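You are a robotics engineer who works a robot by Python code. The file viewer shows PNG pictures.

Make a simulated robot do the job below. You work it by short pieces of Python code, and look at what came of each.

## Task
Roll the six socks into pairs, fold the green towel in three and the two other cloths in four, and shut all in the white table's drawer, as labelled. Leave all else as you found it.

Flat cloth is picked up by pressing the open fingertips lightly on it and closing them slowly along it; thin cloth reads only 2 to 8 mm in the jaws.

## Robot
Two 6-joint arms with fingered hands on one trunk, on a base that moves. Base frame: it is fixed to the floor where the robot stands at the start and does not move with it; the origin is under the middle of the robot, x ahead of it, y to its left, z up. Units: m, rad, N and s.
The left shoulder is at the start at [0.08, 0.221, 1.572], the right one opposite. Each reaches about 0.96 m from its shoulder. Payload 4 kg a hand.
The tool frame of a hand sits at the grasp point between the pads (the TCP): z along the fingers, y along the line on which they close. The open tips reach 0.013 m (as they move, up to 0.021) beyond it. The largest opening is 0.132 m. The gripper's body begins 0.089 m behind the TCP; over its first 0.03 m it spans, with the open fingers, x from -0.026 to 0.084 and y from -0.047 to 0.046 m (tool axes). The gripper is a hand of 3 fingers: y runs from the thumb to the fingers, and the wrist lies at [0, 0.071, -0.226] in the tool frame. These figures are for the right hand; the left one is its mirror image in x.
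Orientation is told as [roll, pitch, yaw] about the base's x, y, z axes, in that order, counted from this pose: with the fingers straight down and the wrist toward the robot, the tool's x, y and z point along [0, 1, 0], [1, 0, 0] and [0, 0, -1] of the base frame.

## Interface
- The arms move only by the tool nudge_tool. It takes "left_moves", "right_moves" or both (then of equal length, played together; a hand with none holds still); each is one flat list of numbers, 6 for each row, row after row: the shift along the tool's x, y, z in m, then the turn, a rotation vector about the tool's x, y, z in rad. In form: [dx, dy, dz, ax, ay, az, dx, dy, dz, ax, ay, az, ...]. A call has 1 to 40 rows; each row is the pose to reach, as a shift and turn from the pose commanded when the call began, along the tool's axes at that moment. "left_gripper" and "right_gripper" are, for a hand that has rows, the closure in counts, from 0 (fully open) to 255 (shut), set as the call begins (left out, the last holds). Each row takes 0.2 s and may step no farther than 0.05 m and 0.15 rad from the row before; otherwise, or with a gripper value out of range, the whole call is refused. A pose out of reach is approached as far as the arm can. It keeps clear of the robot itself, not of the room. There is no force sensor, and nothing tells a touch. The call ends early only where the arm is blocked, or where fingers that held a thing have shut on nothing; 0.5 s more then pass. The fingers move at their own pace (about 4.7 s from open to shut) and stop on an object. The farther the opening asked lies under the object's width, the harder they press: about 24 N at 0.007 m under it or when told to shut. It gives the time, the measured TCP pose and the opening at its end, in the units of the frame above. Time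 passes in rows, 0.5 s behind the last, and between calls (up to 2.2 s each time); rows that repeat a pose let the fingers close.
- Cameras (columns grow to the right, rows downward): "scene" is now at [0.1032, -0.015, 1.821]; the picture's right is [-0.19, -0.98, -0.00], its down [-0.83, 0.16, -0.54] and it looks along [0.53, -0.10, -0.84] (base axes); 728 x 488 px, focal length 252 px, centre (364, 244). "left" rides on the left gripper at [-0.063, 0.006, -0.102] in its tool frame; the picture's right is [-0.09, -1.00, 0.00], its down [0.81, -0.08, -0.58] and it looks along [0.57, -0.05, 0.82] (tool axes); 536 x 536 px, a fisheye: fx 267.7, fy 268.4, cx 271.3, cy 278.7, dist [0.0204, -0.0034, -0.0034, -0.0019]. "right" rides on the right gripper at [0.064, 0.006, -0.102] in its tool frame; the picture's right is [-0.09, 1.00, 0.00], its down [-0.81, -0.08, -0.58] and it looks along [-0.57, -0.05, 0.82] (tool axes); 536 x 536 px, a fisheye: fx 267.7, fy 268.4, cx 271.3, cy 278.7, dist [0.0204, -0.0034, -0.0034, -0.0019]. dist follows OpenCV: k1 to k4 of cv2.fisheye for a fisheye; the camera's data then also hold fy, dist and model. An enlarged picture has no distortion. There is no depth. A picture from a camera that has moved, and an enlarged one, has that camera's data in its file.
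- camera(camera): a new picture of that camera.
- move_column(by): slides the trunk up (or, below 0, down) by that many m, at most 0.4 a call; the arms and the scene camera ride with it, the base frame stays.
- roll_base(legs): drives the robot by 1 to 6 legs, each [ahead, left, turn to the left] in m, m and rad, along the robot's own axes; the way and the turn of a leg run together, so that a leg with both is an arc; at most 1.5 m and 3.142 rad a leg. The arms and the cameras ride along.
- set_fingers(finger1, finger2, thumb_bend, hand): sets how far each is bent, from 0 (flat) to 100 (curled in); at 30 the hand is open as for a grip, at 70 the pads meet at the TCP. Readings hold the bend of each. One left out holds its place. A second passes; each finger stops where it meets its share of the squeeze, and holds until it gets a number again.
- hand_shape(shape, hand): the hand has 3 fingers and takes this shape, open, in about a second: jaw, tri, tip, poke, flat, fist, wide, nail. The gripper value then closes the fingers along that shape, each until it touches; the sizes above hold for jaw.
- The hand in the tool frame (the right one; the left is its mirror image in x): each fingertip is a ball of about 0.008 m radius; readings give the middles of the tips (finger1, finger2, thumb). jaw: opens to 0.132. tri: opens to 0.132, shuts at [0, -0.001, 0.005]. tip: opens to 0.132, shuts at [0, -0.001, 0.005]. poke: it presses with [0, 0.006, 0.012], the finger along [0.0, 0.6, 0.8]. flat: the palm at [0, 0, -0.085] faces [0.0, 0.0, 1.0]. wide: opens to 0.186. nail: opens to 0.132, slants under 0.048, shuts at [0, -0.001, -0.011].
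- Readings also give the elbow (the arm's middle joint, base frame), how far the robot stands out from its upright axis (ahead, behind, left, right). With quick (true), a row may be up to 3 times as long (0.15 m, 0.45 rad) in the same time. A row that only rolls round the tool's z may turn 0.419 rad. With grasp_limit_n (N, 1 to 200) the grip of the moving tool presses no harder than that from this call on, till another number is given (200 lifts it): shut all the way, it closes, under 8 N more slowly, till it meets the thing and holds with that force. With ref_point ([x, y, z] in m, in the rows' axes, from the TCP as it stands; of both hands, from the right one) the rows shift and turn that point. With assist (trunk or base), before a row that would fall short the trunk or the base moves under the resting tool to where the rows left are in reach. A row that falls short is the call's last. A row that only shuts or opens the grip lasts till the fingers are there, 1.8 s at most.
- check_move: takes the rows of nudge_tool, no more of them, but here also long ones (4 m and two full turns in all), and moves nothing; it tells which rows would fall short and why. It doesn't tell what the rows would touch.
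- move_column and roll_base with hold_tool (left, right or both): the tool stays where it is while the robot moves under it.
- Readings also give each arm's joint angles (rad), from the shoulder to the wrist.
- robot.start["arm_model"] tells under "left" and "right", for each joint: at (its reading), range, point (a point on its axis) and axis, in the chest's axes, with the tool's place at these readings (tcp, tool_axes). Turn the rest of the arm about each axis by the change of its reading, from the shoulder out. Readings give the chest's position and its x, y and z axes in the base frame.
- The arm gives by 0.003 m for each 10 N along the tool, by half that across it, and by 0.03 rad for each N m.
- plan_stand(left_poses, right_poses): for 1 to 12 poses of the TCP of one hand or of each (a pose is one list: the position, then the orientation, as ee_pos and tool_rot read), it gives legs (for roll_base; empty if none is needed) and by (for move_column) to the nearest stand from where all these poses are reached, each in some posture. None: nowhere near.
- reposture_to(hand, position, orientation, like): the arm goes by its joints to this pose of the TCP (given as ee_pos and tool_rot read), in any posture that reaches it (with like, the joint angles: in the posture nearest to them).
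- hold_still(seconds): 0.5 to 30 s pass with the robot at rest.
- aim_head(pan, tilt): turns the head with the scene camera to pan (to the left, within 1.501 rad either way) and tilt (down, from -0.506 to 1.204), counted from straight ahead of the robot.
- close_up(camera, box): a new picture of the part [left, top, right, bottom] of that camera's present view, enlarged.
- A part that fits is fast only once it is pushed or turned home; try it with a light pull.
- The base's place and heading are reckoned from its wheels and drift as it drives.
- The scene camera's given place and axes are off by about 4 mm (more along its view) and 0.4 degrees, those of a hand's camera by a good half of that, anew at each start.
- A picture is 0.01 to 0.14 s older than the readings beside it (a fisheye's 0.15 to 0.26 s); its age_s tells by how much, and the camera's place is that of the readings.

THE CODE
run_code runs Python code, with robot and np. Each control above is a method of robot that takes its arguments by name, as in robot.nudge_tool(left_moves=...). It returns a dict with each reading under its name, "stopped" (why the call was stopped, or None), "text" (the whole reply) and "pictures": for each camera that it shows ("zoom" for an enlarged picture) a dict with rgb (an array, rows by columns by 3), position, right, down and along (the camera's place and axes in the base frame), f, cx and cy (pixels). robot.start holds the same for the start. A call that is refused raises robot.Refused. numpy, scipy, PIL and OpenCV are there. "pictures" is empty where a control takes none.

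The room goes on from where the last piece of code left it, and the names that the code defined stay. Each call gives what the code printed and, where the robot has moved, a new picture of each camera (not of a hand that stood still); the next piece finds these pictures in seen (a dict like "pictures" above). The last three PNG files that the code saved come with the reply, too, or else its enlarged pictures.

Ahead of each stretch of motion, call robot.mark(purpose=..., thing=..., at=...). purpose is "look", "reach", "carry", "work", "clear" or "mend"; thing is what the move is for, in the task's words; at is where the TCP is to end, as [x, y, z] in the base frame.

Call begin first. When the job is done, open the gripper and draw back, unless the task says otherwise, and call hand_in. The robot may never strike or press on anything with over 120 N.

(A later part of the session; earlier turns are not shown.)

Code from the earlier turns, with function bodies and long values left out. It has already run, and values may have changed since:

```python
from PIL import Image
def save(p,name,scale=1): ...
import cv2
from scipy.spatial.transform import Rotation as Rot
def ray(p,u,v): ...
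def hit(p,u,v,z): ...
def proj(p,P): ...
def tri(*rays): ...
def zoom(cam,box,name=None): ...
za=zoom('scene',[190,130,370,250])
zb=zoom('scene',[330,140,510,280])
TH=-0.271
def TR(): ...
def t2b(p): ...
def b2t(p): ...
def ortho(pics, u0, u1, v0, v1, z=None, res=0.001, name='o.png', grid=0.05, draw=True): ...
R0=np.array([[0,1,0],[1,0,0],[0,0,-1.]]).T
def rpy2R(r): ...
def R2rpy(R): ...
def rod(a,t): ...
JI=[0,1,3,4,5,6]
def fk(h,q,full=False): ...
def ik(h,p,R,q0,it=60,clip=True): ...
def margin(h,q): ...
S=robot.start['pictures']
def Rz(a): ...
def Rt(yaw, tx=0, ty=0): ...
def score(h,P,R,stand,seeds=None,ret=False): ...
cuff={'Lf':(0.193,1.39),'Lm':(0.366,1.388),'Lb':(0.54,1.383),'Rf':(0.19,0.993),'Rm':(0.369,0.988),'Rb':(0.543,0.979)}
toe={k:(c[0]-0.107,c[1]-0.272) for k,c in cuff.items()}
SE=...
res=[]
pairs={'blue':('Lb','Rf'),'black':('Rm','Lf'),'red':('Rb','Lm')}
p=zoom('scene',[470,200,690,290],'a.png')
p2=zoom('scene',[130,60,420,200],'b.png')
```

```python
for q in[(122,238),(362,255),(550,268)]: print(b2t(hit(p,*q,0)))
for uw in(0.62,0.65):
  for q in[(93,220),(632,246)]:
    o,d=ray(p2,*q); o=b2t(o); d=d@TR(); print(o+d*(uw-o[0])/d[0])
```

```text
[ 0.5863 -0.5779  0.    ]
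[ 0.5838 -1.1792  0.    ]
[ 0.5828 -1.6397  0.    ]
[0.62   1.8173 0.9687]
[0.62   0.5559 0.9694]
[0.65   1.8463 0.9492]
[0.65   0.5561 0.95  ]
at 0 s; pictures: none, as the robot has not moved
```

```python
for ur,vr,hd in[(-0.2,1.08,-0.15),(-0.2,1.08,-0.05),(-0.24,1.08,-0.1)]:
    print(ur,vr,hd)
    for n,ks in pairs.items():
        out=[]
        for cz in(1.25,1.3,1.35,1.4,1.45,1.5,1.55):
            st=(ur,vr,hd,cz)
            L=[round(min(score('left',(*cuff[k],0.8),Rt(y,0,ty),st,[SE['in']]) for k in ks),2) for y,ty in((-1.57,0),(-1.57,0.12),(-1.8,0),(-1.8,0.12))]
            R_=[round(min(score('right',(*toe[k],0.8),Rt(y),st,[SE['out']]) for k in ks),2) for y in(-2.45,-2.25,-2.05)]
            out.append((min(max(L),max(R_)),cz,[float(x) for x in L],[float(x) for x in R_]))
        out.sort(key=lambda r:-r[0]); print('  ',n,out[0][1:],out[1][1:])
print(Rt(-1.57,0,0.12))
```

```text
-0.2 1.08 -0.15
   blue (1.4, [-0.31, -0.24, -0.11, -0.03], [0.31, 0.31, 0.18]) (1.45, [-0.18, -0.12, -0.15, -0.04], [0.14, -0.04, -0.04])
   black (1.45, [-0.04, 0.23, 0.13, 0.41], [-0.59, -0.07, 0.28]) (1.4, [0.19, 0.19, 0.26, 0.28], [-0.55, -0.08, 0.24])
   red (1.25, [-0.27, -0.17, -0.2, -0.1], [-0.02, 0.19, 0.32]) (1.3, [-0.35, -0.25, -0.28, -0.17], [0.0, 0.22, 0.42])
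-0.2 1.08 -0.05
   blue (1.4, [-0.24, -0.18, -0.1, 0.01], [0.28, 0.27, 0.14]) (1.45, [-0.25, -0.18, -0.2, -0.14], [0.36, 0.37, 0.26])
   black (1.4, [0.07, 0.26, 0.3, 0.34], [-0.64, -0.17, 0.19]) (1.35, [0.1, 0.1, 0.18, 0.2], [-0.6, -0.18, 0.16])
   red (1.25, [-0.38, -0.27, -0.31, -0.19], [-0.05, 0.17, 0.27]) (1.3, [-0.45, -0.35, -0.39, -0.28], [-0.03, 0.21, 0.37])
-0.24 1.08 -0.1
   blue (1.35, [-0.41, -0.34, -0.2, -0.1], [0.3, 0.23, 0.1]) (1.4, [-0.25, -0.17, -0.19, -0.13], [0.27, 0.18, -0.01])
   black (1.4, [-0.11, 0.07, -0.02, 0.34], [-0.41, 0.03, 0.31]) (1.35, [0.21, 0.18, 0.27, 0.27], [-0.39, 0.02, 0.27])
   red (1.25, [-0.48, -0.38, -0.41, -0.3], [0.02, 0.23, 0.38]) (1.3, [-0.55, -0.45, -0.41, -0.38], [0.04, 0.26, 0.47])
[[ 0.9928  0.0008  0.1197]
 [ 0.0008 -1.      0.0001]
 [ 0.1197  0.     -0.9928]]
at 0 s; pictures: none, as the robot has not moved
```

```python
from scipy.interpolate import PchipInterpolator
ST={'r':robot.start}; CMD={}
def R2e(R,yaw0=0):
    a=Rot.from_matrix(R0.T@R).as_euler('ZXY'); y=-a[0]; y+=2*np.pi*np.round((yaw0-y)/(2*np.pi)); return np.array([y,a[1],a[2]])
def meas(h,r=None):
    r=r or ST['r']; y0=CMD[h][3] if h in CMD else 0
    return np.r_[b2t(r[h+'_ee_pos']),R2e(TR().T@rpy2R(r[h+'_tool_rot']),y0)]
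def sync(hs=('left','right')):
    for h in hs: CMD[h]=meas(h)
sync()
def stand():
    r=ST['r']; x,y,a=r['robot x, y, heading']; t=b2t([x,y,0]); return np.array([t[0],t[1],a-TH,r['chest position'][2]])
def tips(h,r=None):
    r=r or ST['r']; m=meas(h,r); return m[:3]+np.array(r[h+'_fingertips'])@Rt(*m[3:]).T
def rep(r=None,hs=('left','right')):
    r=r or ST['r']
    if r.get('stopped'): print('STOPPED',r['stopped'])
    for h in hs:
        m=meas(h,r); print(h[0],m.round(4),'err',(m-CMD[h]).round(4)[:3],'w',r[h+'_grip_width'],'tipz',tips(h,r)[:,2].round(4),'bend',r[h+'_bend'],'q',np.round(r[h+'_joint angles'],2)[JI])
    print('t',r['t'],'stand',stand().round(3))
def upd(r):
    ST['r']=r; return r
def path(wps,step=0.04,rstep=0.12,ease=True,n=None):
    # wps: {hand:[6-vectors]}, equal length; smooth path from the commanded pose
    hs=list(wps); W=np.hstack([np.vstack([CMD[h]]+[np.array(w,float) for w in wps[h]]) for h in hs])
    def cost(D): return np.max([np.maximum(np.linalg.norm(D[:,6*i:6*i+3],axis=1)/step,np.linalg.norm(D[:,6*i+3:6*i+6],axis=1)/rstep) for i in range(len(hs))],axis=0)
    c=np.maximum(cost(np.diff(W,axis=0)),1e-3); s=np.r_[0,np.cumsum(c)]
    f=PchipInterpolator(s,W); F=f(np.linspace(0,s[-1],400)); sc=np.r_[0,np.cumsum(cost(np.diff(F,axis=0))+1e-9)]
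    L=sc[-1]
    if ease and L>1.5:
        N=n or int(np.ceil(L+1)); w=np.ones(N); w[0]=0.6; w[-1]=0.4
    else: N=n or max(1,int(np.ceil(L))); w=np.ones(N)
    ss=np.cumsum(w)/w.sum()*L
    G=np.stack([np.interp(ss,sc,F[:,j]) for j in range(F.shape[1])],1)
    return {h:G[:,6*i:6*i+6] for i,h in enumerate(hs)}
def rows(h,G):
    c=CMD[h]; Rc=Rt(*c[3:]); out=[]
    for g in G: out+=list(Rc.T@(g[:3]-c[:3]))+list(Rot.from_matrix(Rc.T@Rt(*g[3:])).as_rotvec())
    return [float(x) for x in out]
def sim(P,st=None,q0=None,verbose=True):
    r=ST['r']; ok=True; out={}
    for h,G in P.items():
        q=np.array(r[h+'_joint angles'])[JI] if q0 is None else q0[h]; worst=(9,None,None); dq=0; low=9; bad=[]
        for i,g in enumerate(G):
            if st is None:
                A=np.array(r['chest axes']).T; c0=np.array(r['chest position']); p=A.T@(t2b(g[:3])-c0); R=A.T@TR()@Rt(*g[3:]); cz=c0[2]
            else:
                p=Rz(-st[2])@(g[:3]-np.array([st[0],st[1],st[3]])); R=Rz(-st[2])@Rt(*g[3:]); cz=st[3]
            qn,e=ik(h,p,R,q); 
            if i or q0 is None: dq=max(dq,np.abs(qn-q).max())
            q=qn; m=margin(h,q); m[2]=min(m[2],q[2]-0.15)
            pts=fk(h,q,True)[2]; low=min(low,pts[2][2]+cz,pts[4][2]+cz)
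            if e>1e-3: bad.append((i,round(e,3))); ok=False
            if m.min()<worst[0]: worst=(round(m.min(),2),i,int(m.argmin()))
        out[h]=q
        if verbose: print(' sim',h,'rows',len(G),'margin,row,joint',worst,'max dq %.2f'%dq,'lowest elbow/wrist %.3f'%low,'BAD' if bad else '',bad[:4],'end',q.round(2))
    return ok,out
def run(P,lg=None,rg=None,check=True,show=True,**kw):
    if check:
        ok,_=sim(P,verbose=False)
        if not ok: sim(P); raise RuntimeError('path not reachable')
    N=len(next(iter(P.values())))
    for i in range(0,N,40):
        a={}
        for h,G in P.items(): a[h+'_moves']=rows(h,G[i:i+40])
        if lg is not None and i==0: a['left_gripper']=int(round(lg))
        if rg is not None and i==0: a['right_gripper']=int(round(rg))
        r=upd(robot.nudge_tool(**a,**kw))
        for h,G in P.items(): CMD[h]=np.array(G[i:i+40][-1])
        short=any(np.linalg.norm(meas(h)[:3]-CMD[h][:3])>0.012 for h in P)
        if r['stopped'] or short:
            print('!!',r['text'][:400]); rep(); sync(list(P)); raise RuntimeError('stopped')
    if show: rep(hs=list(P))
    return r
def mark(purpose,thing,at): robot.mark(purpose=purpose,thing=thing,at=[float(x) for x in t2b(np.array(at[:3],float))])
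def drive(u,v,hd,**kw):
    s=stand(); d=Rz(-s[2])@np.array([u-s[0],v-s[1],0])
    r=upd(robot.roll_base(legs=[[float(d[0]),float(d[1]),float(hd-s[2])]],**kw)); sync(); return r
def column(z,**kw):
    r=upd(robot.move_column(by=float(z-stand()[3]),**kw)); sync(); return r
rep()
for st in[(-0.2,0.88,0,1.3),(-0.2,0.85,0,1.3),(-0.2,0.85,0,1.35),(-0.17,0.85,0,1.35),(-0.2,0.82,0,1.33)]:
    print(st,[round(score('left',(0.533,0.975,0.8),Rt(y,0,ty),st,[SE['in']]),2) for y,ty in((-1.57,0),(-1.57,0.12),(-1.8,0),(-1.8,0.12))],[round(score('right',(*toe['Rb'],0.8),Rt(y),st,[SE['out']]),2) for y in(-2.45,-2.25,-2.05)])
for st in[(-0.2,1.08,0,1.3),(-0.2,1.08,0,1.4),(-0.2,1.08,0,1.45),(-0.2,1.08,0,1.5),(-0.25,1.08,0,1.4)]:
    print(st,[round(score('left',(*cuff['Lm'],0.8),Rt(y,0,ty),st,[SE['in']]),2) for y,ty in((-1.57,0),(-1.57,0.12),(-1.8,0),(-1.8,0.12))],[round(score('right',(*toe['Lm'],0.8),Rt(y),st,[SE['out']]),2) for y in(-2.45,-2.25,-2.05)])
```

```text
l [-0.3942  0.6337  0.8848  0.273   0.002   0.002 ] err [0. 0. 0.] w 0.1319 tipz [0.8799 0.8801 0.8809] bend [30.0, 30.0, 30.0] q [-0.52  0.28  1.08  0.35 -1.96  0.56]
r [-0.314   0.2373  0.8745  0.271   0.      0.002 ] err [0. 0. 0.] w 0.1319 tipz [0.8694 0.8684 0.8703] bend [30.0, 30.0, 30.0] q [ 0.48  0.15  1.22 -0.33 -1.99 -0.51]
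t 0.0 stand [-0.797  0.535  0.271  1.572]
(-0.2, 0.88, 0, 1.3) [np.float64(-0.11), np.float64(0.17), np.float64(-0.01), np.float64(0.4)] [np.float64(0.54), np.float64(0.6), np.float64(0.51)]
(-0.2, 0.85, 0, 1.3) [np.float64(-0.06), np.float64(0.3), np.float64(0.15), np.float64(0.48)] [np.float64(0.49), np.float64(0.63), np.float64(0.54)]
(-0.2, 0.85, 0, 1.35) [np.float64(-0.18), np.float64(-0.05), np.float64(-0.09), np.float64(0.21)] [np.float64(0.55), np.float64(0.75), np.float64(0.65)]
(-0.17, 0.85, 0, 1.35) [np.float64(-0.02), np.float64(0.36), np.float64(0.25), np.float64(0.52)] [np.float64(0.53), np.float64(0.72), np.float64(0.62)]
(-0.2, 0.82, 0, 1.33) [np.float64(-0.09), np.float64(0.21), np.float64(-0.09), np.float64(0.42)] [np.float64(0.47), np.float64(0.68), np.float64(0.64)]
(-0.2, 1.08, 0, 1.3) [np.float64(0.22), np.float64(0.29), np.float64(0.34), np.float64(0.42)] [np.float64(-0.04), np.float64(0.2), np.float64(0.41)]
(-0.2, 1.08, 0, 1.4) [np.float64(0.43), np.float64(0.51), np.float64(0.57), np.float64(0.65)] [np.float64(0.0), np.float64(0.28), np.float64(0.53)]
(-0.2, 1.08, 0, 1.45) [np.float64(0.55), np.float64(0.62), np.float64(0.69), np.float64(0.77)] [np.float64(0.02), np.float64(0.33), np.float64(0.6)]
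(-0.2, 1.08, 0, 1.5) [np.float64(0.58), np.float64(0.71), np.float64(0.67), np.float64(0.79)] [np.float64(0.05), np.float64(0.39), np.float64(0.69)]
(-0.25, 1.08, 0, 1.4) [np.float64(0.49), np.float64(0.55), np.float64(0.62), np.float64(0.69)] [np.float64(0.08), np.float64(0.35), np.float64(0.59)]
at 0 s; pictures: none, as the robot has not moved
```

```python
mark('reach','red sock',[0.24,0.84,0.885])
r=drive(-0.18,0.85,0); rep()
```

```text
l [0.2556 0.7477 0.8853 0.004  0.002  0.003 ] err [0. 0. 0.] w 0.1319 tipz [0.8804 0.8806 0.8814] bend [30.0, 30.0, 30.0] q [-0.52  0.28  1.08  0.35 -1.96  0.56]
r [0.228  0.3442 0.8751 0.002  0.     0.002 ] err [0. 0. 0.] w 0.1319 tipz [0.87   0.869  0.8709] bend [30.0, 30.0, 30.0] q [ 0.48  0.15  1.22 -0.33 -1.99 -0.52]
t 4.5 stand [-0.159  0.759  0.003  1.572]
at 5 s; pictures: scene, right, left
```

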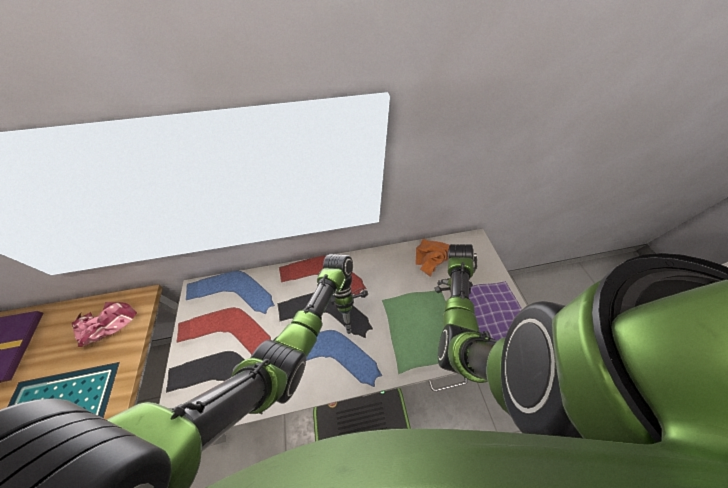

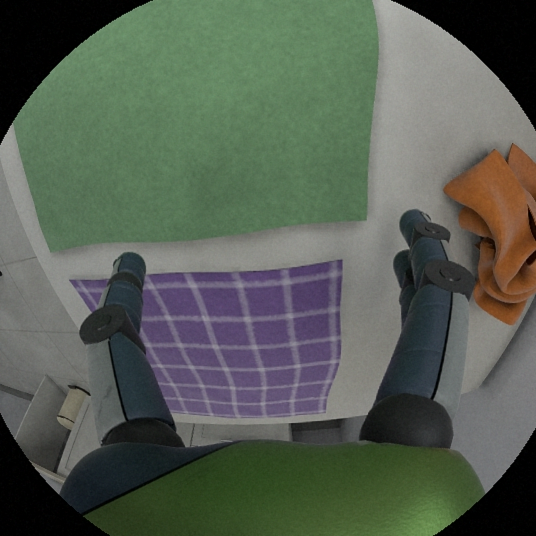

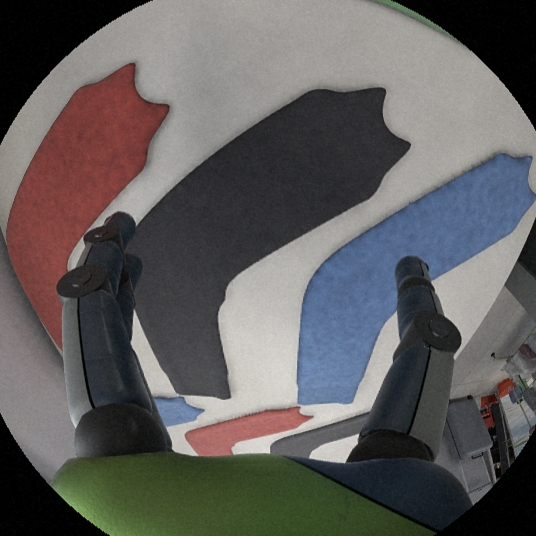

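```python
def drive(u,v,hd,**kw):
    s=stand(); d=Rz(-s[2])@np.array([u-s[0],v-s[1],0]); a=hd-s[2]
    k=1 if abs(a)<1e-4 else (a/2)/np.sin(a/2); d=k*Rz(-a/2)@d
    r=upd(robot.roll_base(legs=[[float(d[0]),float(d[1]),float(a)]],**kw)); sync(); return r
V1=dict(seen)
s1=zoom('scene',[270,220,400,400],'a.png'); s2=zoom('scene',[370,215,540,385],'b.png')
l1=zoom('left',[60,40,440,220],'c.png')
```

```text
at 5 s; pictures: a.png, b.png, c.png
```

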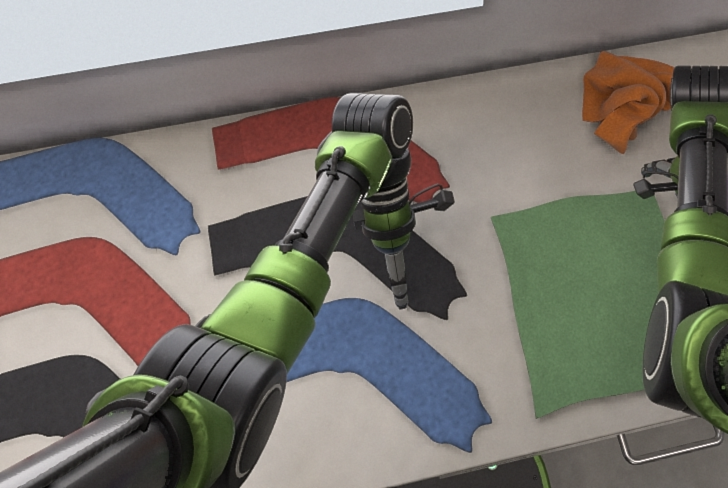

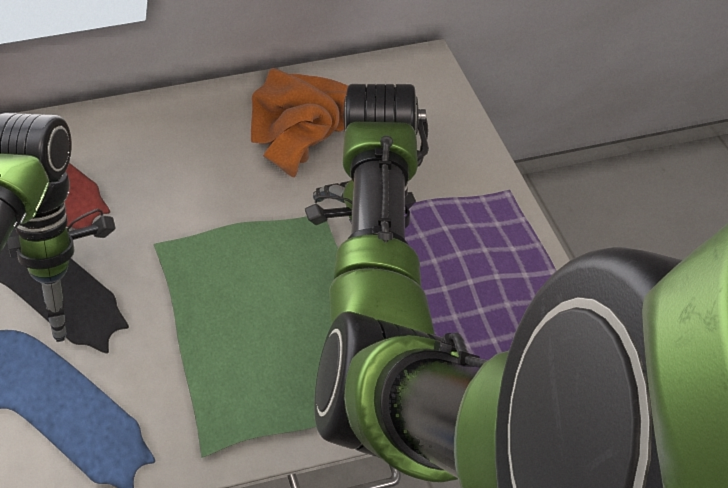

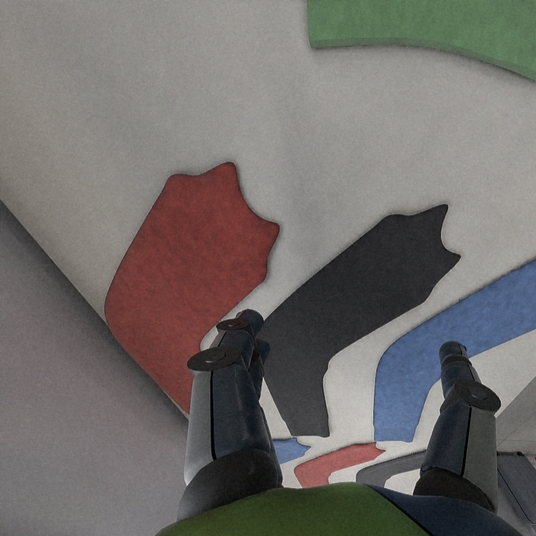

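```python
_=ortho(V1['scene'],-0.05,0.65,-0.05,1.5,res=0.001,name='a.png')
_=ortho(V1['left'],-0.05,0.65,0.55,1.15,res=0.001,name='b.png')
_=ortho(V1['right'],-0.05,0.65,-0.05,0.65,res=0.001,name='c.png')
```

```text
at 5 s; pictures: a.png, b.png, c.png
```

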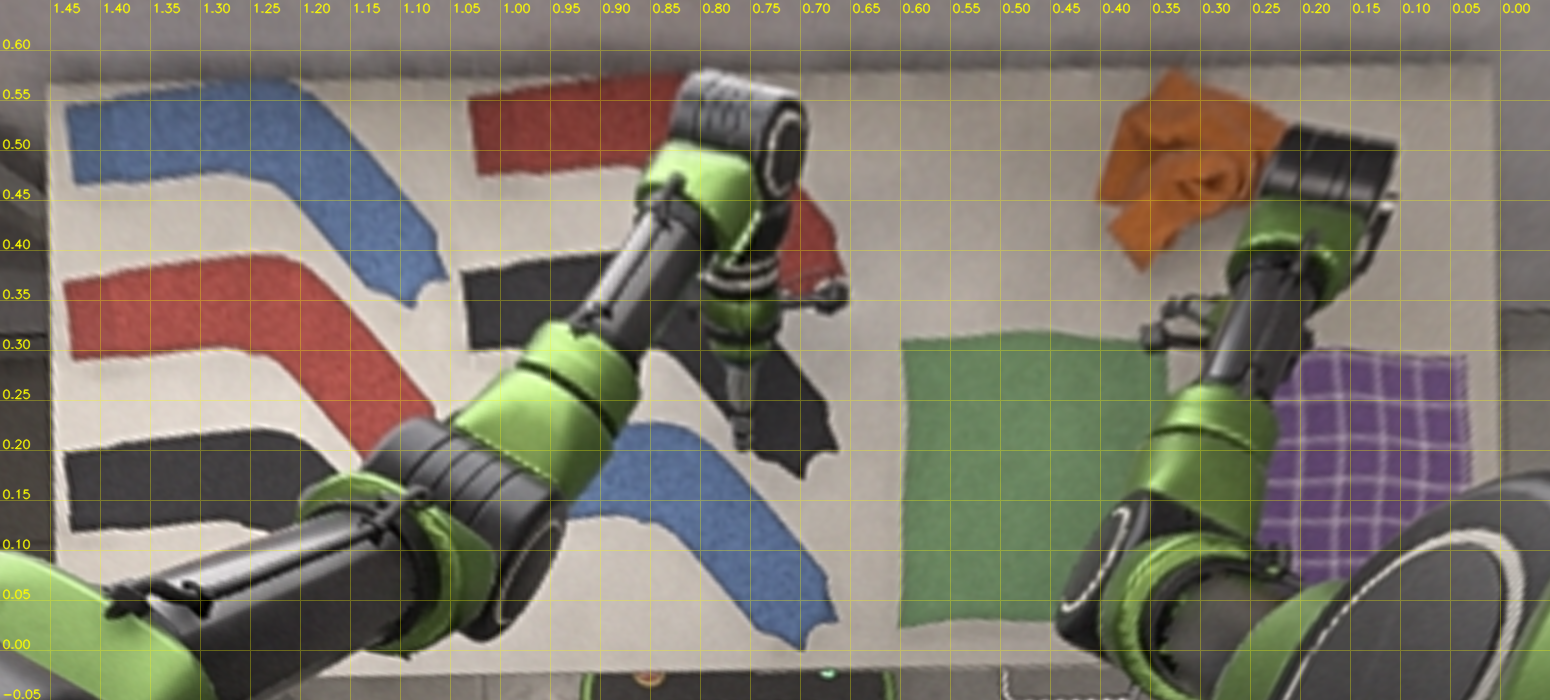

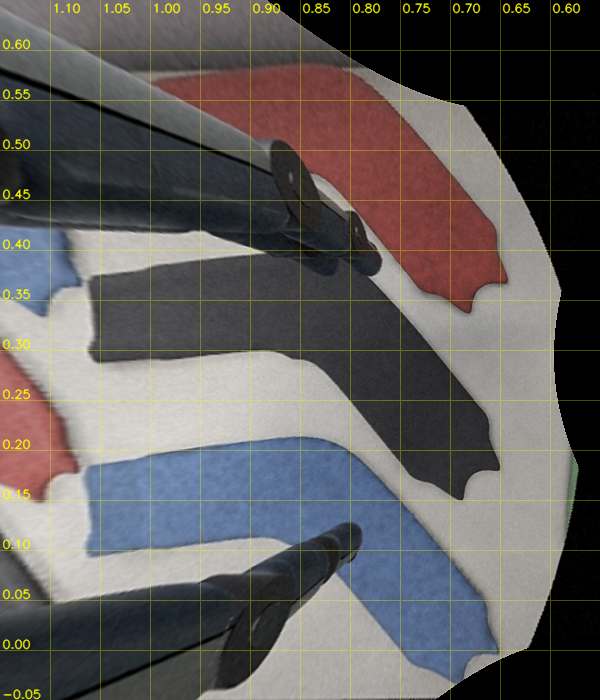

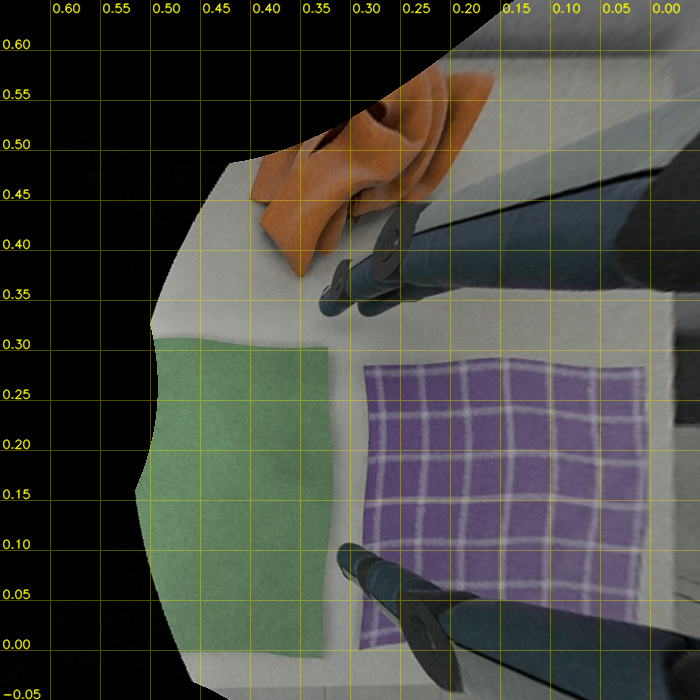

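```python
def simfit(A,B):
    A=np.array(A)[:,:2];B=np.array(B)[:,:2]; a=(A-A.mean(0))@[1,1j]; b=(B-B.mean(0))@[1,1j]
    k=(np.conj(a)*b).sum()/(abs(a)**2).sum(); return abs(k),np.angle(k),B.mean(0)-A.mean(0),np.abs(a*k-b).max()
for z in(0.79,0.795,0.8,0.805):
    A=[hit(zb,*q,z) for q in[(357,190),(358,338),(379,201),(384,338),(548,213)]]
    B=[hit(V1['right'],*q,z) for q in[(366,220),(50,251),(342,260),(70,279),(326,412)]]
    A2=[hit(za,*q,z) for q in[(695,215),(669,228),(677,306),(648,321),(661,409)]]
    B2=[hit(V1['left'],*q,z) for q in[(133,63),(169,105),(384,88),(410,145),(531,157)]]
    print(z,simfit(A,B),simfit(A2,B2))
    print('   both',simfit(A+A2,B+B2))
```

```text
0.79 (np.float64(1.0284092263865077), np.float64(0.014145268889716579), array([-0.0214, -0.0009]), np.float64(0.003806389287931362)) (np.float64(1.038953964584456), np.float64(0.011912111418505823), array([-0.028 ,  0.0018]), np.float64(0.0008450851838341676))
   both (np.float64(1.0115904846202017), np.float64(0.015996184148423773), array([-0.0247,  0.0004]), np.float64(0.0071092949226649665))
0.795 (np.float64(1.005804158937937), np.float64(0.014145268889716619), array([-0.015 ,  0.0001]), np.float64(0.0037046685693868987)) (np.float64(1.0175191973037194), np.float64(0.011912111418506137), array([-0.0221,  0.0013]), np.float64(0.0008236363213003072))
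   both (np.float64(1.0011717078793807), np.float64(0.015915424696408314), array([-0.0186,  0.0007]), np.float64(0.004282780081086689))
0.8 (np.float64(0.9829776902410946), np.float64(0.014145268889716713), array([-0.0086,  0.0012]), np.float64(0.0036029478508423697)) (np.float64(0.9958744910682248), np.float64(0.011912111418506068), array([-0.0162,  0.0008]), np.float64(0.0008021874587663735))
   both (np.float64(0.9906508930785297), np.float64(0.01583215051220353), array([-0.0124,  0.001 ]), np.float64(0.0042467479944072765))
0.805 (np.float64(0.9599265515767627), np.float64(0.014145268889716747), array([-0.0022,  0.0022]), np.float64(0.0035012271322982145)) (np.float64(0.9740167463855298), np.float64(0.011912111418505806), array([-0.0103,  0.0003]), np.float64(0.0007807385962325565))
   both (np.float64(0.9800265340728299), np.float64(0.01574624228169809), array([-0.0063,  0.0013]), np.float64(0.006186504305384242))
at 5 s; pictures: none, as the robot has not moved
```

```python
ZT=0.794; z=0.798
def lst(p,qs,z): return np.array([b2t(hit(p,*q,z)) for q in qs])
print(lst(s1,[(466,294),(447,319),(491,422)],z)-lst(V1['left'],[(384,88),(410,145),(531,157)],z))
print(lst(s2,[(510,190),(292,176)],0.797)-lst(V1['right'],[(326,412),(444,189)],0.797))
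C=lst(s2,[(443,40)],ZT);print(C, lst(s1,[(0,153)],ZT))
print(lst(V1['scene'],[(184,280),(484,229),(240,423),(430,381)],ZT))
```

```text
[[0.0076 0.009  0.    ]
 [0.0068 0.0071 0.    ]
 [0.0066 0.0083 0.    ]]
[[0.0056 0.0055 0.    ]
 [0.0077 0.0105 0.    ]]
[[0.5743 0.0185 0.794 ]] [[0.5615 1.3713 0.794 ]]
[[ 0.557   1.4417  0.794 ]
 [ 0.5727  0.0112  0.794 ]
 [-0.0238  1.1572  0.794 ]
 [-0.0226  0.497   0.794 ]]
at 5 s; pictures: none, as the robot has not moved
```

```python
from scipy.optimize import least_squares
CAL=np.zeros(6); OBS=[]
def fix(p,cal=None):
    if p.get('fixed'): p=p['raw']
    cal=CAL if cal is None else cal
    A=np.array([p['right'],p['down'],p['along']]).T; B=A@Rot.from_rotvec(cal[:3]).as_matrix()
    q=dict(p); q['raw']=p; q['fixed']=True; q['position']=np.array(p['position'])+A@cal[3:]; q['right'],q['down'],q['along']=B.T; return q
for a,b in zip([(466,294),(447,319),(491,422)],[(384,88),(410,145),(531,157)]): OBS.append((s1,a,hit(V1['left'],*b,0.798)))
for a,b in zip([(510,190),(292,176)],[(326,412),(444,189)]): OBS.append((s2,a,hit(V1['right'],*b,0.797)))
def calib():
    global CAL
    def f(c):
        r=[(proj(fix(p,c),X)-np.array(a))/p['f']*np.linalg.norm(X-p['position'])/0.002 for p,a,X in OBS]
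        return np.r_[np.concatenate(r),c[:3]/0.005,c[3:]/0.003]
    s=least_squares(f,np.zeros(6)); CAL=s.x; print(CAL,f(CAL).round(1))
calib()
_zoom=zoom
def Z(box,name=None): return fix(_zoom('scene',box,name))
sc=fix(V1['scene'])
BL,BR=hit(sc,184,280,ZT),hit(fix(s2),443,40,ZT)
e=BL-BR; TH=np.arctan2(e[1],e[0])-np.pi/2; print(np.linalg.norm(e),TH)
TO=np.r_[(BR-0.594*TR()[:,0])[:2],0]; sync(); rep()
_=ortho([fix(s1),fix(s2),sc],-0.05,0.65,-0.05,1.5,z=0.797,name='a.png')
```

```text
[-0.004   0.0045 -0.0032  0.0035  0.0016  0.0011] [ 0.7  0.2 -0.4  0.1  0.2  0.1 -1.5 -0.1  1.8 -0.  -0.8  0.9 -0.6  1.2  0.5  0.4]
1.4169087249525296 -0.25574838566149194
l [ 0.2936  0.7407  0.8853 -0.0113  0.002   0.003 ] err [0. 0. 0.] w 0.1319 tipz [0.8804 0.8806 0.8814] bend [30.0, 30.0, 30.0] q [-0.52  0.28  1.08  0.35 -1.96  0.56]
r [ 0.2599  0.3377  0.8751 -0.0133  0.      0.002 ] err [0. 0. 0.] w 0.1319 tipz [0.87   0.869  0.8709] bend [30.0, 30.0, 30.0] q [ 0.48  0.15  1.22 -0.33 -1.99 -0.52]
t 4.5 stand [-0.121  0.758 -0.012  1.572]
at 5 s; pictures: a.png
```

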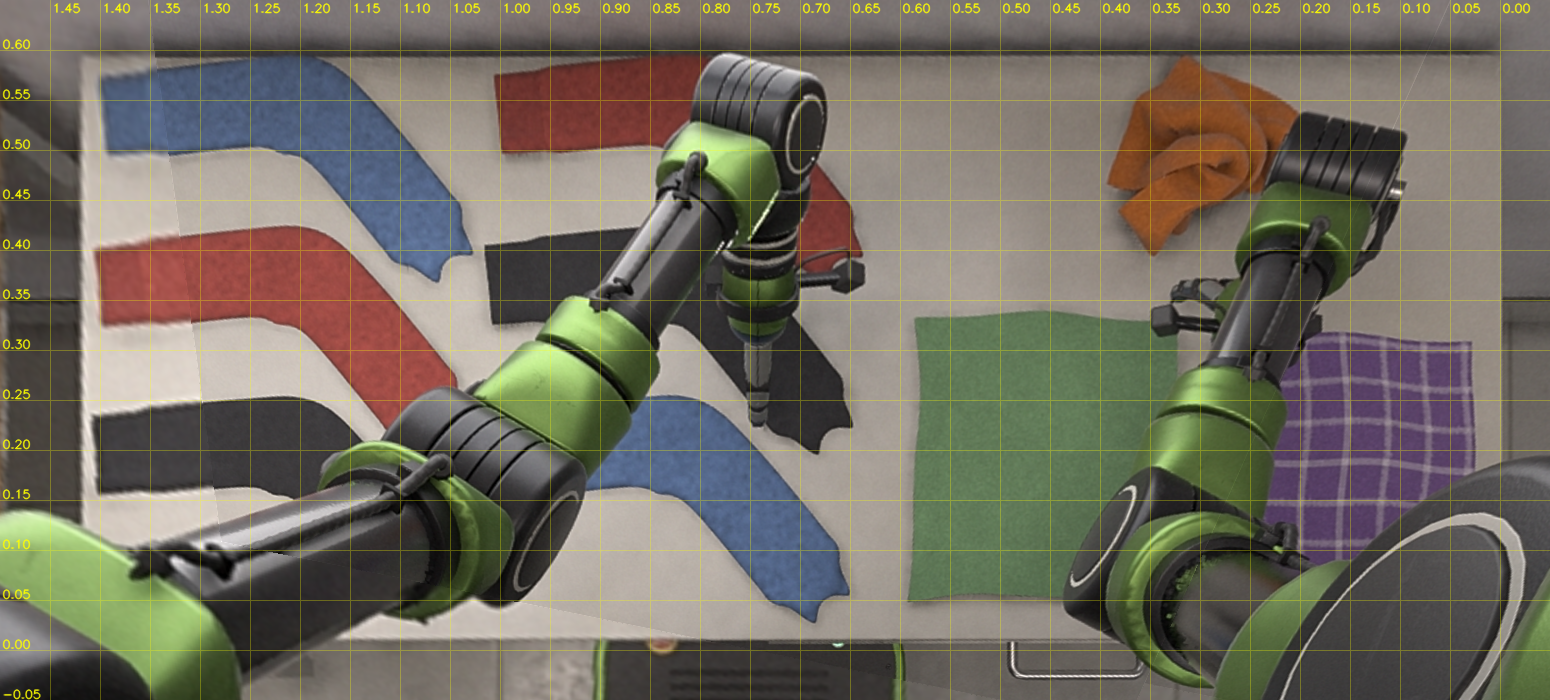

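```python
s=stand()
for cz in(1.35,1.4,1.45,1.5):
    st=(s[0],s[1],s[2],cz)
    print(cz,[round(score('left',(0.535,0.953,0.81),Rt(y,0,ty),st,[SE['in']]),2) for y,ty in((-1.57,0),(-1.57,0.1),(-1.75,0),(-1.75,0.1))],[round(score('right',(0.43,0.695,0.81),Rt(y),st,[SE['out']]),2) for y in(-2.45,-2.25,-2.05)])
dz=1.572-1.40
P=path({'left':[[0.40,0.85,0.93,-0.9,0,0.03],[0.525,0.953,0.87+dz,-1.75,0,0.1]],'right':[[0.36,0.48,0.93,-1.2,0,0],[0.43,0.695,0.87+dz,-2.3,0,0]]},step=0.045,rstep=0.13)
sim(P)
r=robot.check_move(left_moves=rows('left',P['left']),right_moves=rows('right',P['right'])); print(r['text'][:600])
```

```text
1.35 [np.float64(0.3), np.float64(0.33), np.float64(0.39), np.float64(0.43)] [np.float64(0.31), np.float64(0.53), np.float64(0.65)]
1.4 [np.float64(0.43), np.float64(0.45), np.float64(0.51), np.float64(0.55)] [np.float64(0.36), np.float64(0.6), np.float64(0.78)]
1.45 [np.float64(0.14), np.float64(0.41), np.float64(0.32), np.float64(0.51)] [np.float64(0.42), np.float64(0.67), np.float64(0.9)]
1.5 [np.float64(-0.15), np.float64(-0.05), np.float64(-0.09), np.float64(0.02)] [np.float64(0.49), np.float64(0.77), np.float64(0.81)]
 sim left rows 19 margin,row,joint (np.float64(0.0), 1, 4) max dq 0.13 lowest elbow/wrist 1.112 BAD [(2, np.float64(0.007)), (3, np.float64(0.014)), (4, np.float64(0.019)), (5, np.float64(0.022))] end [-0.16  0.44  1.3  -0.7  -1.61 -1.62]
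 sim right rows 19 margin,row,joint (np.float64(0.0), 0, 4) max dq 0.20 lowest elbow/wrist 1.103 BAD [(1, np.float64(0.014)), (2, np.float64(0.024)), (3, np.float64(0.03)), (4, np.float64(0.032))] end [-0.26  0.17  1.68  0.39 -1.27  2.54]
left hand would fall short: row 3, 4, 5, 6, 7, 8, 9, 10, 11, 12, 13, 14, 15, 16, 17, 18, 19 (row 3: joint 5 at its end (1 is at the shoulder); short by 0.009 m and 0.052 rad; another posture of the arm reaches the last pose; with assist the robot looks for a place from which the rows are in reach)
right hand would fall short: row 2, 3, 4, 5, 6, 7, 8, 9, 10, 11, 12, 13, 14, 15, 16, 17, 18, 19 (row 2: joint 5 at its end (1 is at the shoulder); short by 0.016 m and 0.122 rad; another posture of the arm reaches the last pose; with assist the robot looks for a place from which the rows are in reach
at 5 s; pictures: scene
```

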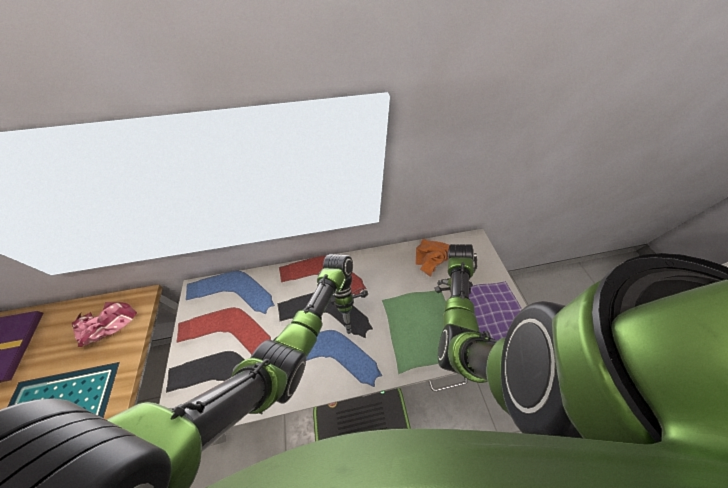

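```python
P=path({'left':[[0.40,0.85,0.94,-0.8,-0.25,0.1],[0.525,0.953,0.875+dz,-1.75,0,0.1]],'right':[[0.34,0.48,0.93,-1.0,-0.25,-0.1],[0.43,0.695,0.875+dz,-2.3,0,0]]},step=0.045,rstep=0.13)
ok,_=sim(P)
r=robot.check_move(left_moves=rows('left',P['left']),right_moves=rows('right',P['right'])); print(r['text'][:600])
if ok and 'short' not in r['text']:
    mark('reach','red sock',[0.525,0.953,0.875])
    run(P,lg=150,rg=150); print(ST['r']['left_fingertips'],ST['r']['right_fingertips'])
    VA={k:robot.camera(camera=k)['pictures'][k] for k in('left','right','scene')}
    column(stand()[3]-dz); rep()
```

```text
sim left rows 20 margin,row,joint (np.float64(0.01), 3, 4) max dq 0.14 lowest elbow/wrist 1.116  [] end [-0.16  0.44  1.31 -0.7  -1.62 -1.63]
 sim right rows 20 margin,row,joint (np.float64(0.0), 1, 4) max dq 0.19 lowest elbow/wrist 1.106 BAD [(1, np.float64(0.001)), (2, np.float64(0.003)), (3, np.float64(0.001))] end [-0.26  0.17  1.69  0.39 -1.28  2.55]
every row is in reach
left fingertips at the last pose, as now bent (base frame): [[1.308, 0.01, 1.041], [1.33, 0.0, 1.043], [1.382, 0.14, 1.043]]
right fingertips at the last pose, as now bent (base frame): [[1.138, -0.205, 1.042], [1.124, -0.185, 1.042], [1.255, -0.112, 1.043]]
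at 5 s; pictures: scene
```

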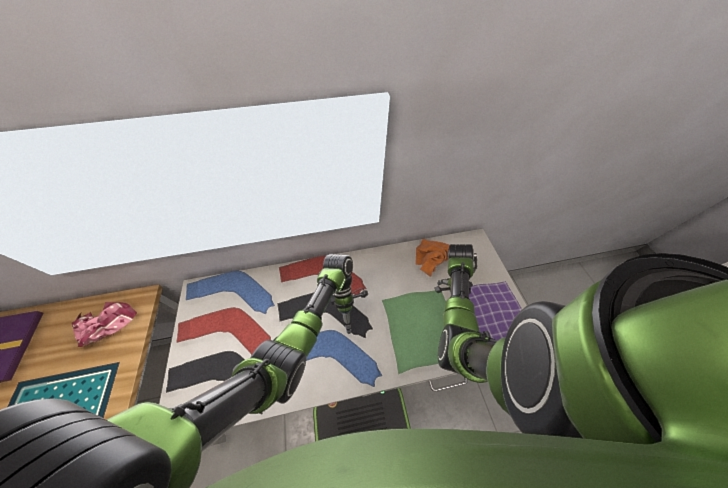

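```python
P=path({'left':[[0.40,0.85,0.94,-0.8,-0.3,0.1],[0.525,0.953,0.875+dz,-1.75,0,0.1]],'right':[[0.34,0.48,0.93,-1.0,-0.35,-0.1],[0.43,0.695,0.875+dz,-2.3,0,0]]},step=0.045,rstep=0.13)
ok,_=sim(P)
def cams(*ks):
    o={}
    for k in ks or('left','right','scene'):
        p=robot.camera(camera=k)['pictures'][k]; o[k]=fix(p) if k=='scene' else p
    return o
if ok:
    mark('reach','red sock',[0.525,0.953,0.875])
    run(P,lg=150,rg=150); print(ST['r']['left_fingertips'],ST['r']['right_fingertips'])
    VA=cams()
    column(stand()[3]-dz); rep()
```

```text
sim left rows 20 margin,row,joint (np.float64(0.02), 2, 4) max dq 0.14 lowest elbow/wrist 1.116  [] end [-0.16  0.44  1.31 -0.7  -1.62 -1.63]
 sim right rows 20 margin,row,joint (np.float64(0.02), 1, 4) max dq 0.20 lowest elbow/wrist 1.107  [] end [-0.26  0.17  1.69  0.39 -1.28  2.55]
l [ 0.525   0.9539  1.0469 -1.7463  0.      0.099 ] err [ 0.      0.0009 -0.0001] w 0.0549 tipz [1.0404 1.0431 1.0418] bend [54.0, 54.0, 53.0] q [-0.16  0.42  1.34 -0.7  -1.63 -1.63]
r [ 0.4309  0.6961  1.0469 -2.2993 -0.003  -0.002 ] err [ 0.0009  0.0011 -0.0001] w 0.054 tipz [1.0427 1.0426 1.0427] bend [54.0, 54.0, 53.0] q [-0.26  0.17  1.71  0.38 -1.29  2.55]
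t 9.8 stand [-0.121  0.758 -0.012  1.572]
[[-0.0119, 0.0347, 0.0053], [0.0116, 0.0347, 0.005], [-0.0008, -0.0361, 0.005]] [[0.0119, 0.0345, 0.0043], [-0.0124, 0.0349, 0.0044], [-0.0001, -0.0364, 0.0041]]
l [ 0.5253  0.954   0.8761 -1.7463  0.      0.099 ] err [0. 0. 0.] w 0.0549 tipz [0.8696 0.8723 0.871 ] bend [54.0, 54.0, 53.0] q [-0.16  0.42  1.34 -0.7  -1.64 -1.64]
r [ 0.4306  0.6961  0.8759 -2.2993 -0.003  -0.002 ] err [0. 0. 0.] w 0.054 tipz [0.8717 0.8716 0.8717] bend [54.0, 54.0, 53.0] q [-0.26  0.17  1.71  0.38 -1.29  2.55]
t 12.3 stand [-0.121  0.758 -0.012  1.4  ]
at 12 s; pictures: scene, right, left
```

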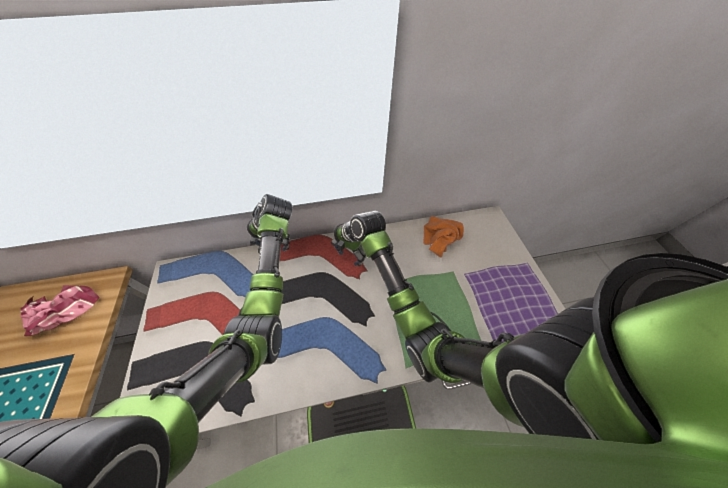

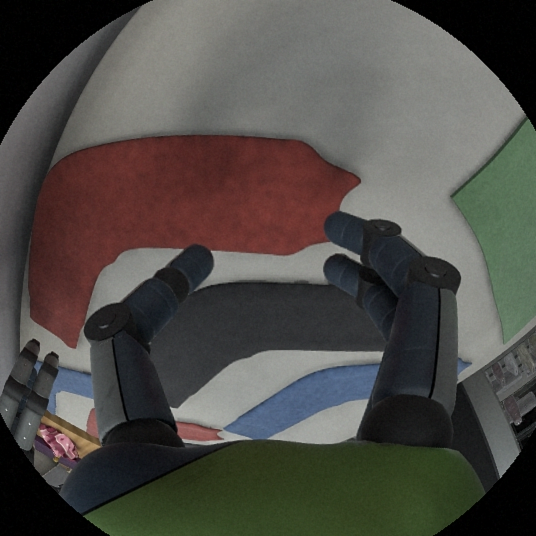

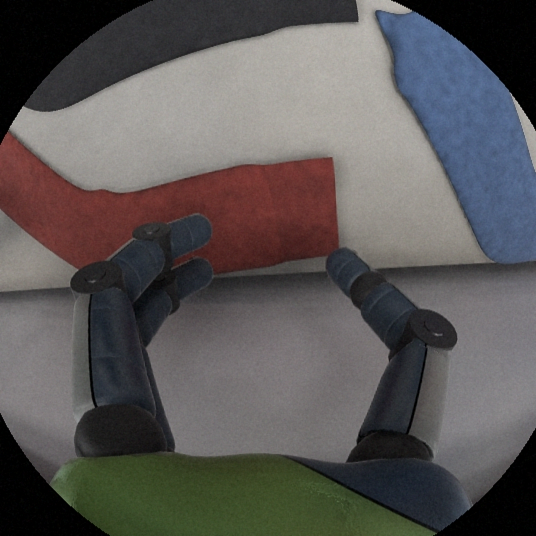

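```python
VB=cams()
def redness(im):
    f=im.astype(np.float32)+5; return np.clip((f[...,0]/f[...,1]-1.1),0,0.8)
def sweep(pa,pb,box,zs,feat=redness):
    out=[]
    for z in zs:
        a=feat(ortho(pa,*box,z=z,res=0.0005,name=None,draw=False)); b=feat(ortho(pb,*box,z=z,res=0.0005,name=None,draw=False))
        a=cv2.GaussianBlur(a,(0,0),2); b=cv2.GaussianBlur(b,(0,0),2)
        out.append(np.corrcoef(a.ravel(),b.ravel())[0,1])
    return np.array(out)
a=ortho(VA['right'],0.33,0.6,0.6,0.85,z=0.798,res=0.0005,name='t1.png');b=ortho(VB['right'],0.33,0.6,0.6,0.85,z=0.798,res=0.0005,name='t2.png')
a=ortho(VA['left'],0.33,0.6,0.85,1.1,z=0.798,res=0.0005,name='t3.png');b=ortho(VB['left'],0.33,0.6,0.85,1.1,z=0.798,res=0.0005,name='t4.png')
def cat(names,out,axis=1):
    Image.fromarray(np.concatenate([np.array(Image.open(n)) for n in names],axis)).save(out)
cat(['t1.png','t2.png'],'a.png');cat(['t3.png','t4.png'],'b.png')
import os
for n in('t1','t2','t3','t4'): os.remove(n+'.png')
```

```text
at 12 s; pictures: a.png, b.png
```

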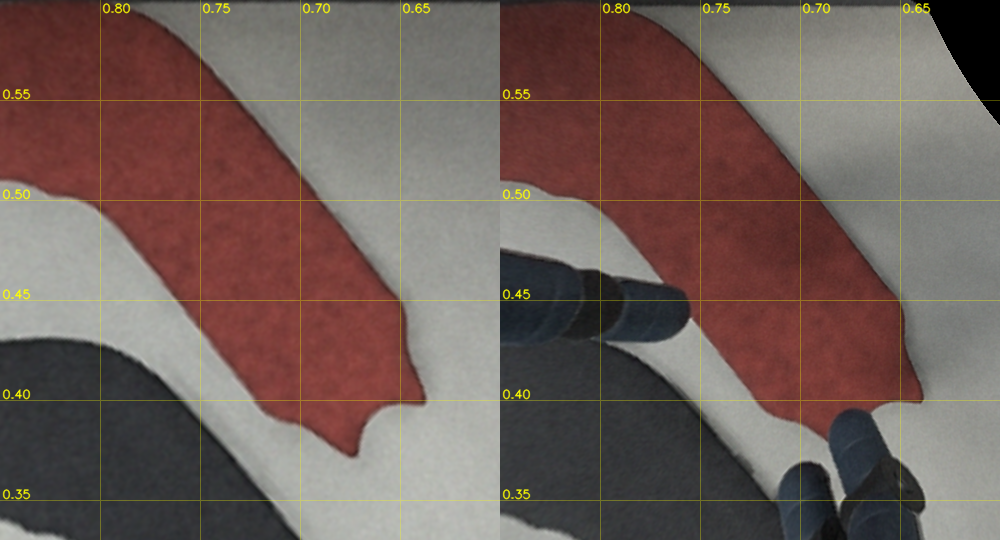

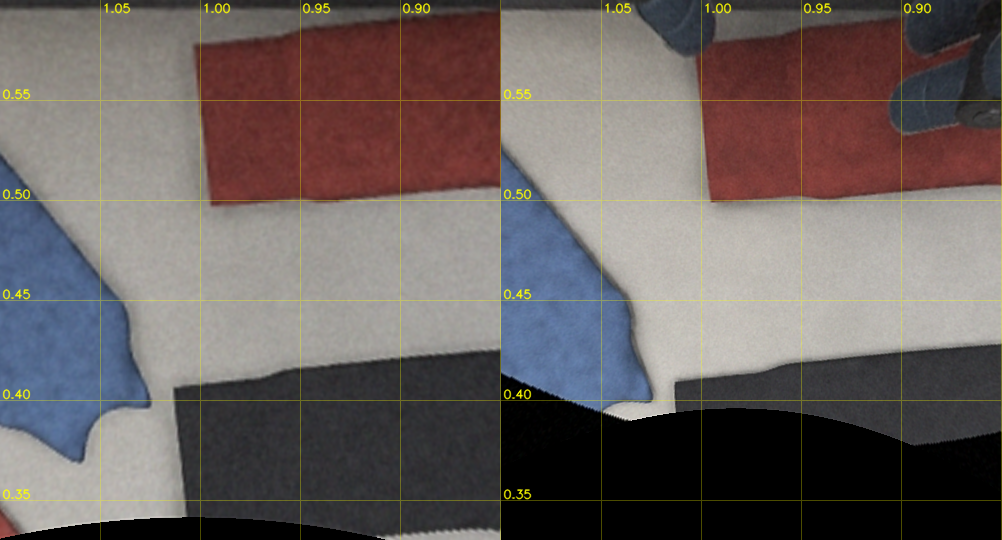

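```python
mark('reach','red sock',[0.54,0.952,0.809])
P=path({'left':[[0.54,0.952,0.825,-1.65,0,0.09],[0.54,0.952,0.8095,-1.65,0,0.09]],'right':[[0.433,0.695,0.825,-2.35,0,0],[0.433,0.695,0.8085,-2.35,0,0]]},step=0.015)
r=run(P); print(r['left_fingertips'],r['right_fingertips'])
zoom('left',[150,170,400,330],'a.png');zoom('right',[150,170,400,330],'b.png');
```

```text
l [ 0.54    0.9513  0.8149 -1.6573 -0.005   0.091 ] err [-0.     -0.0007  0.0054] w 0.0553 tipz [0.8098 0.8111 0.8109] bend [54.0, 54.0, 53.0] q [-0.16  0.52  1.   -0.7  -1.52 -1.42]
r [ 0.4332  0.695   0.8152 -2.3513  0.      0.007 ] err [0.0002 0.     0.0067] w 0.0541 tipz [0.811  0.8107 0.8103] bend [53.0, 54.0, 54.0] q [-0.27  0.16  1.54  0.37 -1.1   2.53]
t 14.1 stand [-0.121  0.758 -0.012  1.401]
[[-0.0119, 0.0333, 0.0042], [0.0116, 0.0347, 0.005], [-0.0008, -0.0374, 0.0038]] [[0.0119, 0.0357, 0.0043], [-0.0124, 0.0349, 0.0044], [-0.0002, -0.035, 0.0049]]
at 14 s; pictures: scene, right, left, a.png, b.png
```

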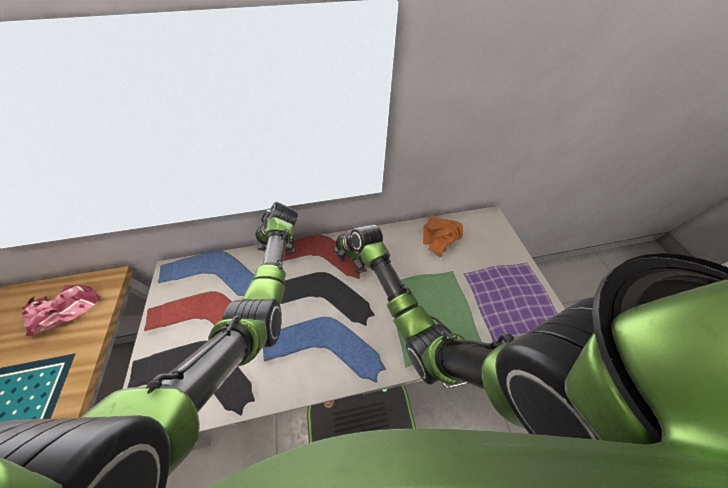

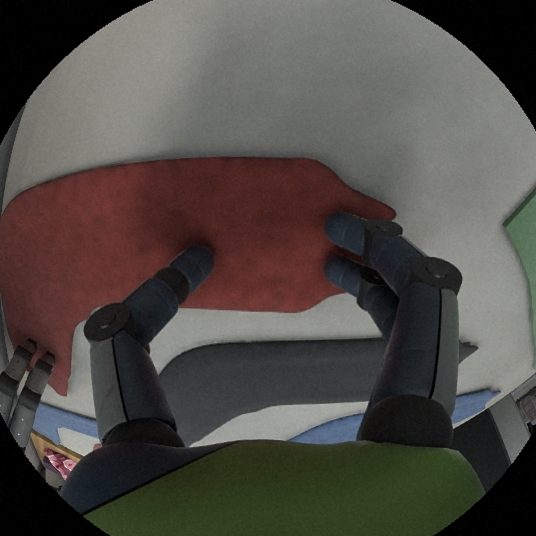

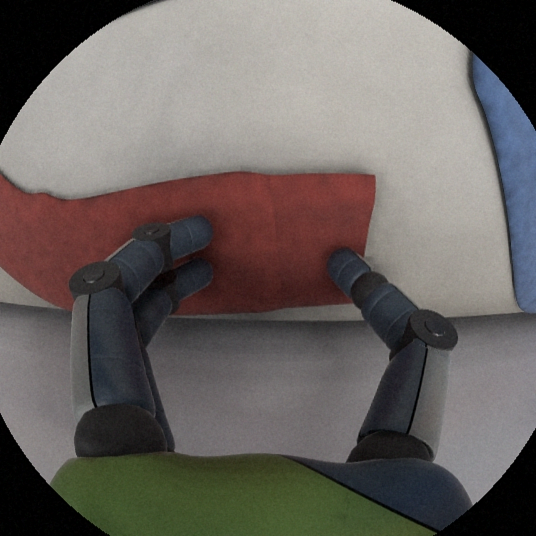

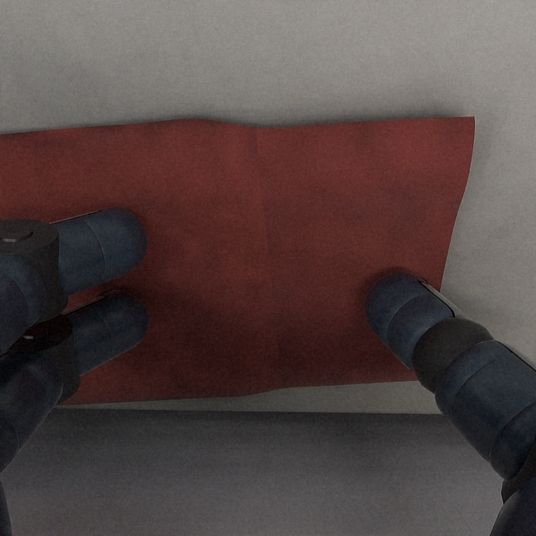

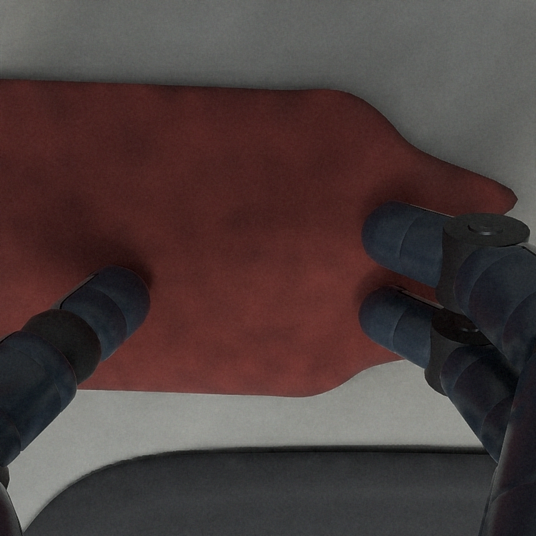

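```python
def hold(hs,n,dz=0):
    o={}
    for h in hs:
        g=CMD[h].copy(); g[2]+=dz; o[h]=np.tile(g,(n,1))
    return o
mark('work','red sock',[0.54,0.952,0.814])
P=hold(['left','right'],10); P['left'][:,2]=0.8135; P['right'][:,2]=0.8137
r=run(P,lg=255,rg=255); print(r['left_fingertips'],r['right_fingertips'])
zoom('left',[150,170,400,330],'a.png');zoom('right',[150,170,400,330],'b.png');
```

```text
l [ 0.5406  0.9516  0.8154 -1.6553 -0.005   0.091 ] err [ 0.0006 -0.0004  0.0019] w 0.0125 tipz [0.8096 0.811  0.811 ] bend [55.0, 70.0, 70.0] q [-0.16  0.52  1.02 -0.7  -1.52 -1.42]
r [ 0.4335  0.6951  0.8161 -2.3523  0.002   0.005 ] err [0.0005 0.0001 0.0024] w 0.0 tipz [0.8103 0.811  0.8119] bend [68.0, 68.0, 70.0] q [-0.26  0.15  1.55  0.37 -1.1   2.54]
t 16.8 stand [-0.121  0.758 -0.012  1.4  ]
[[-0.0116, 0.0326, 0.0049], [0.0118, 0.0085, 0.0055], [0.0, -0.0088, 0.0044]] [[0.0118, 0.0094, 0.0058], [-0.0117, 0.01, 0.005], [0.0002, -0.0083, 0.0042]]
at 17 s; pictures: scene, right, left, a.png, b.png
```

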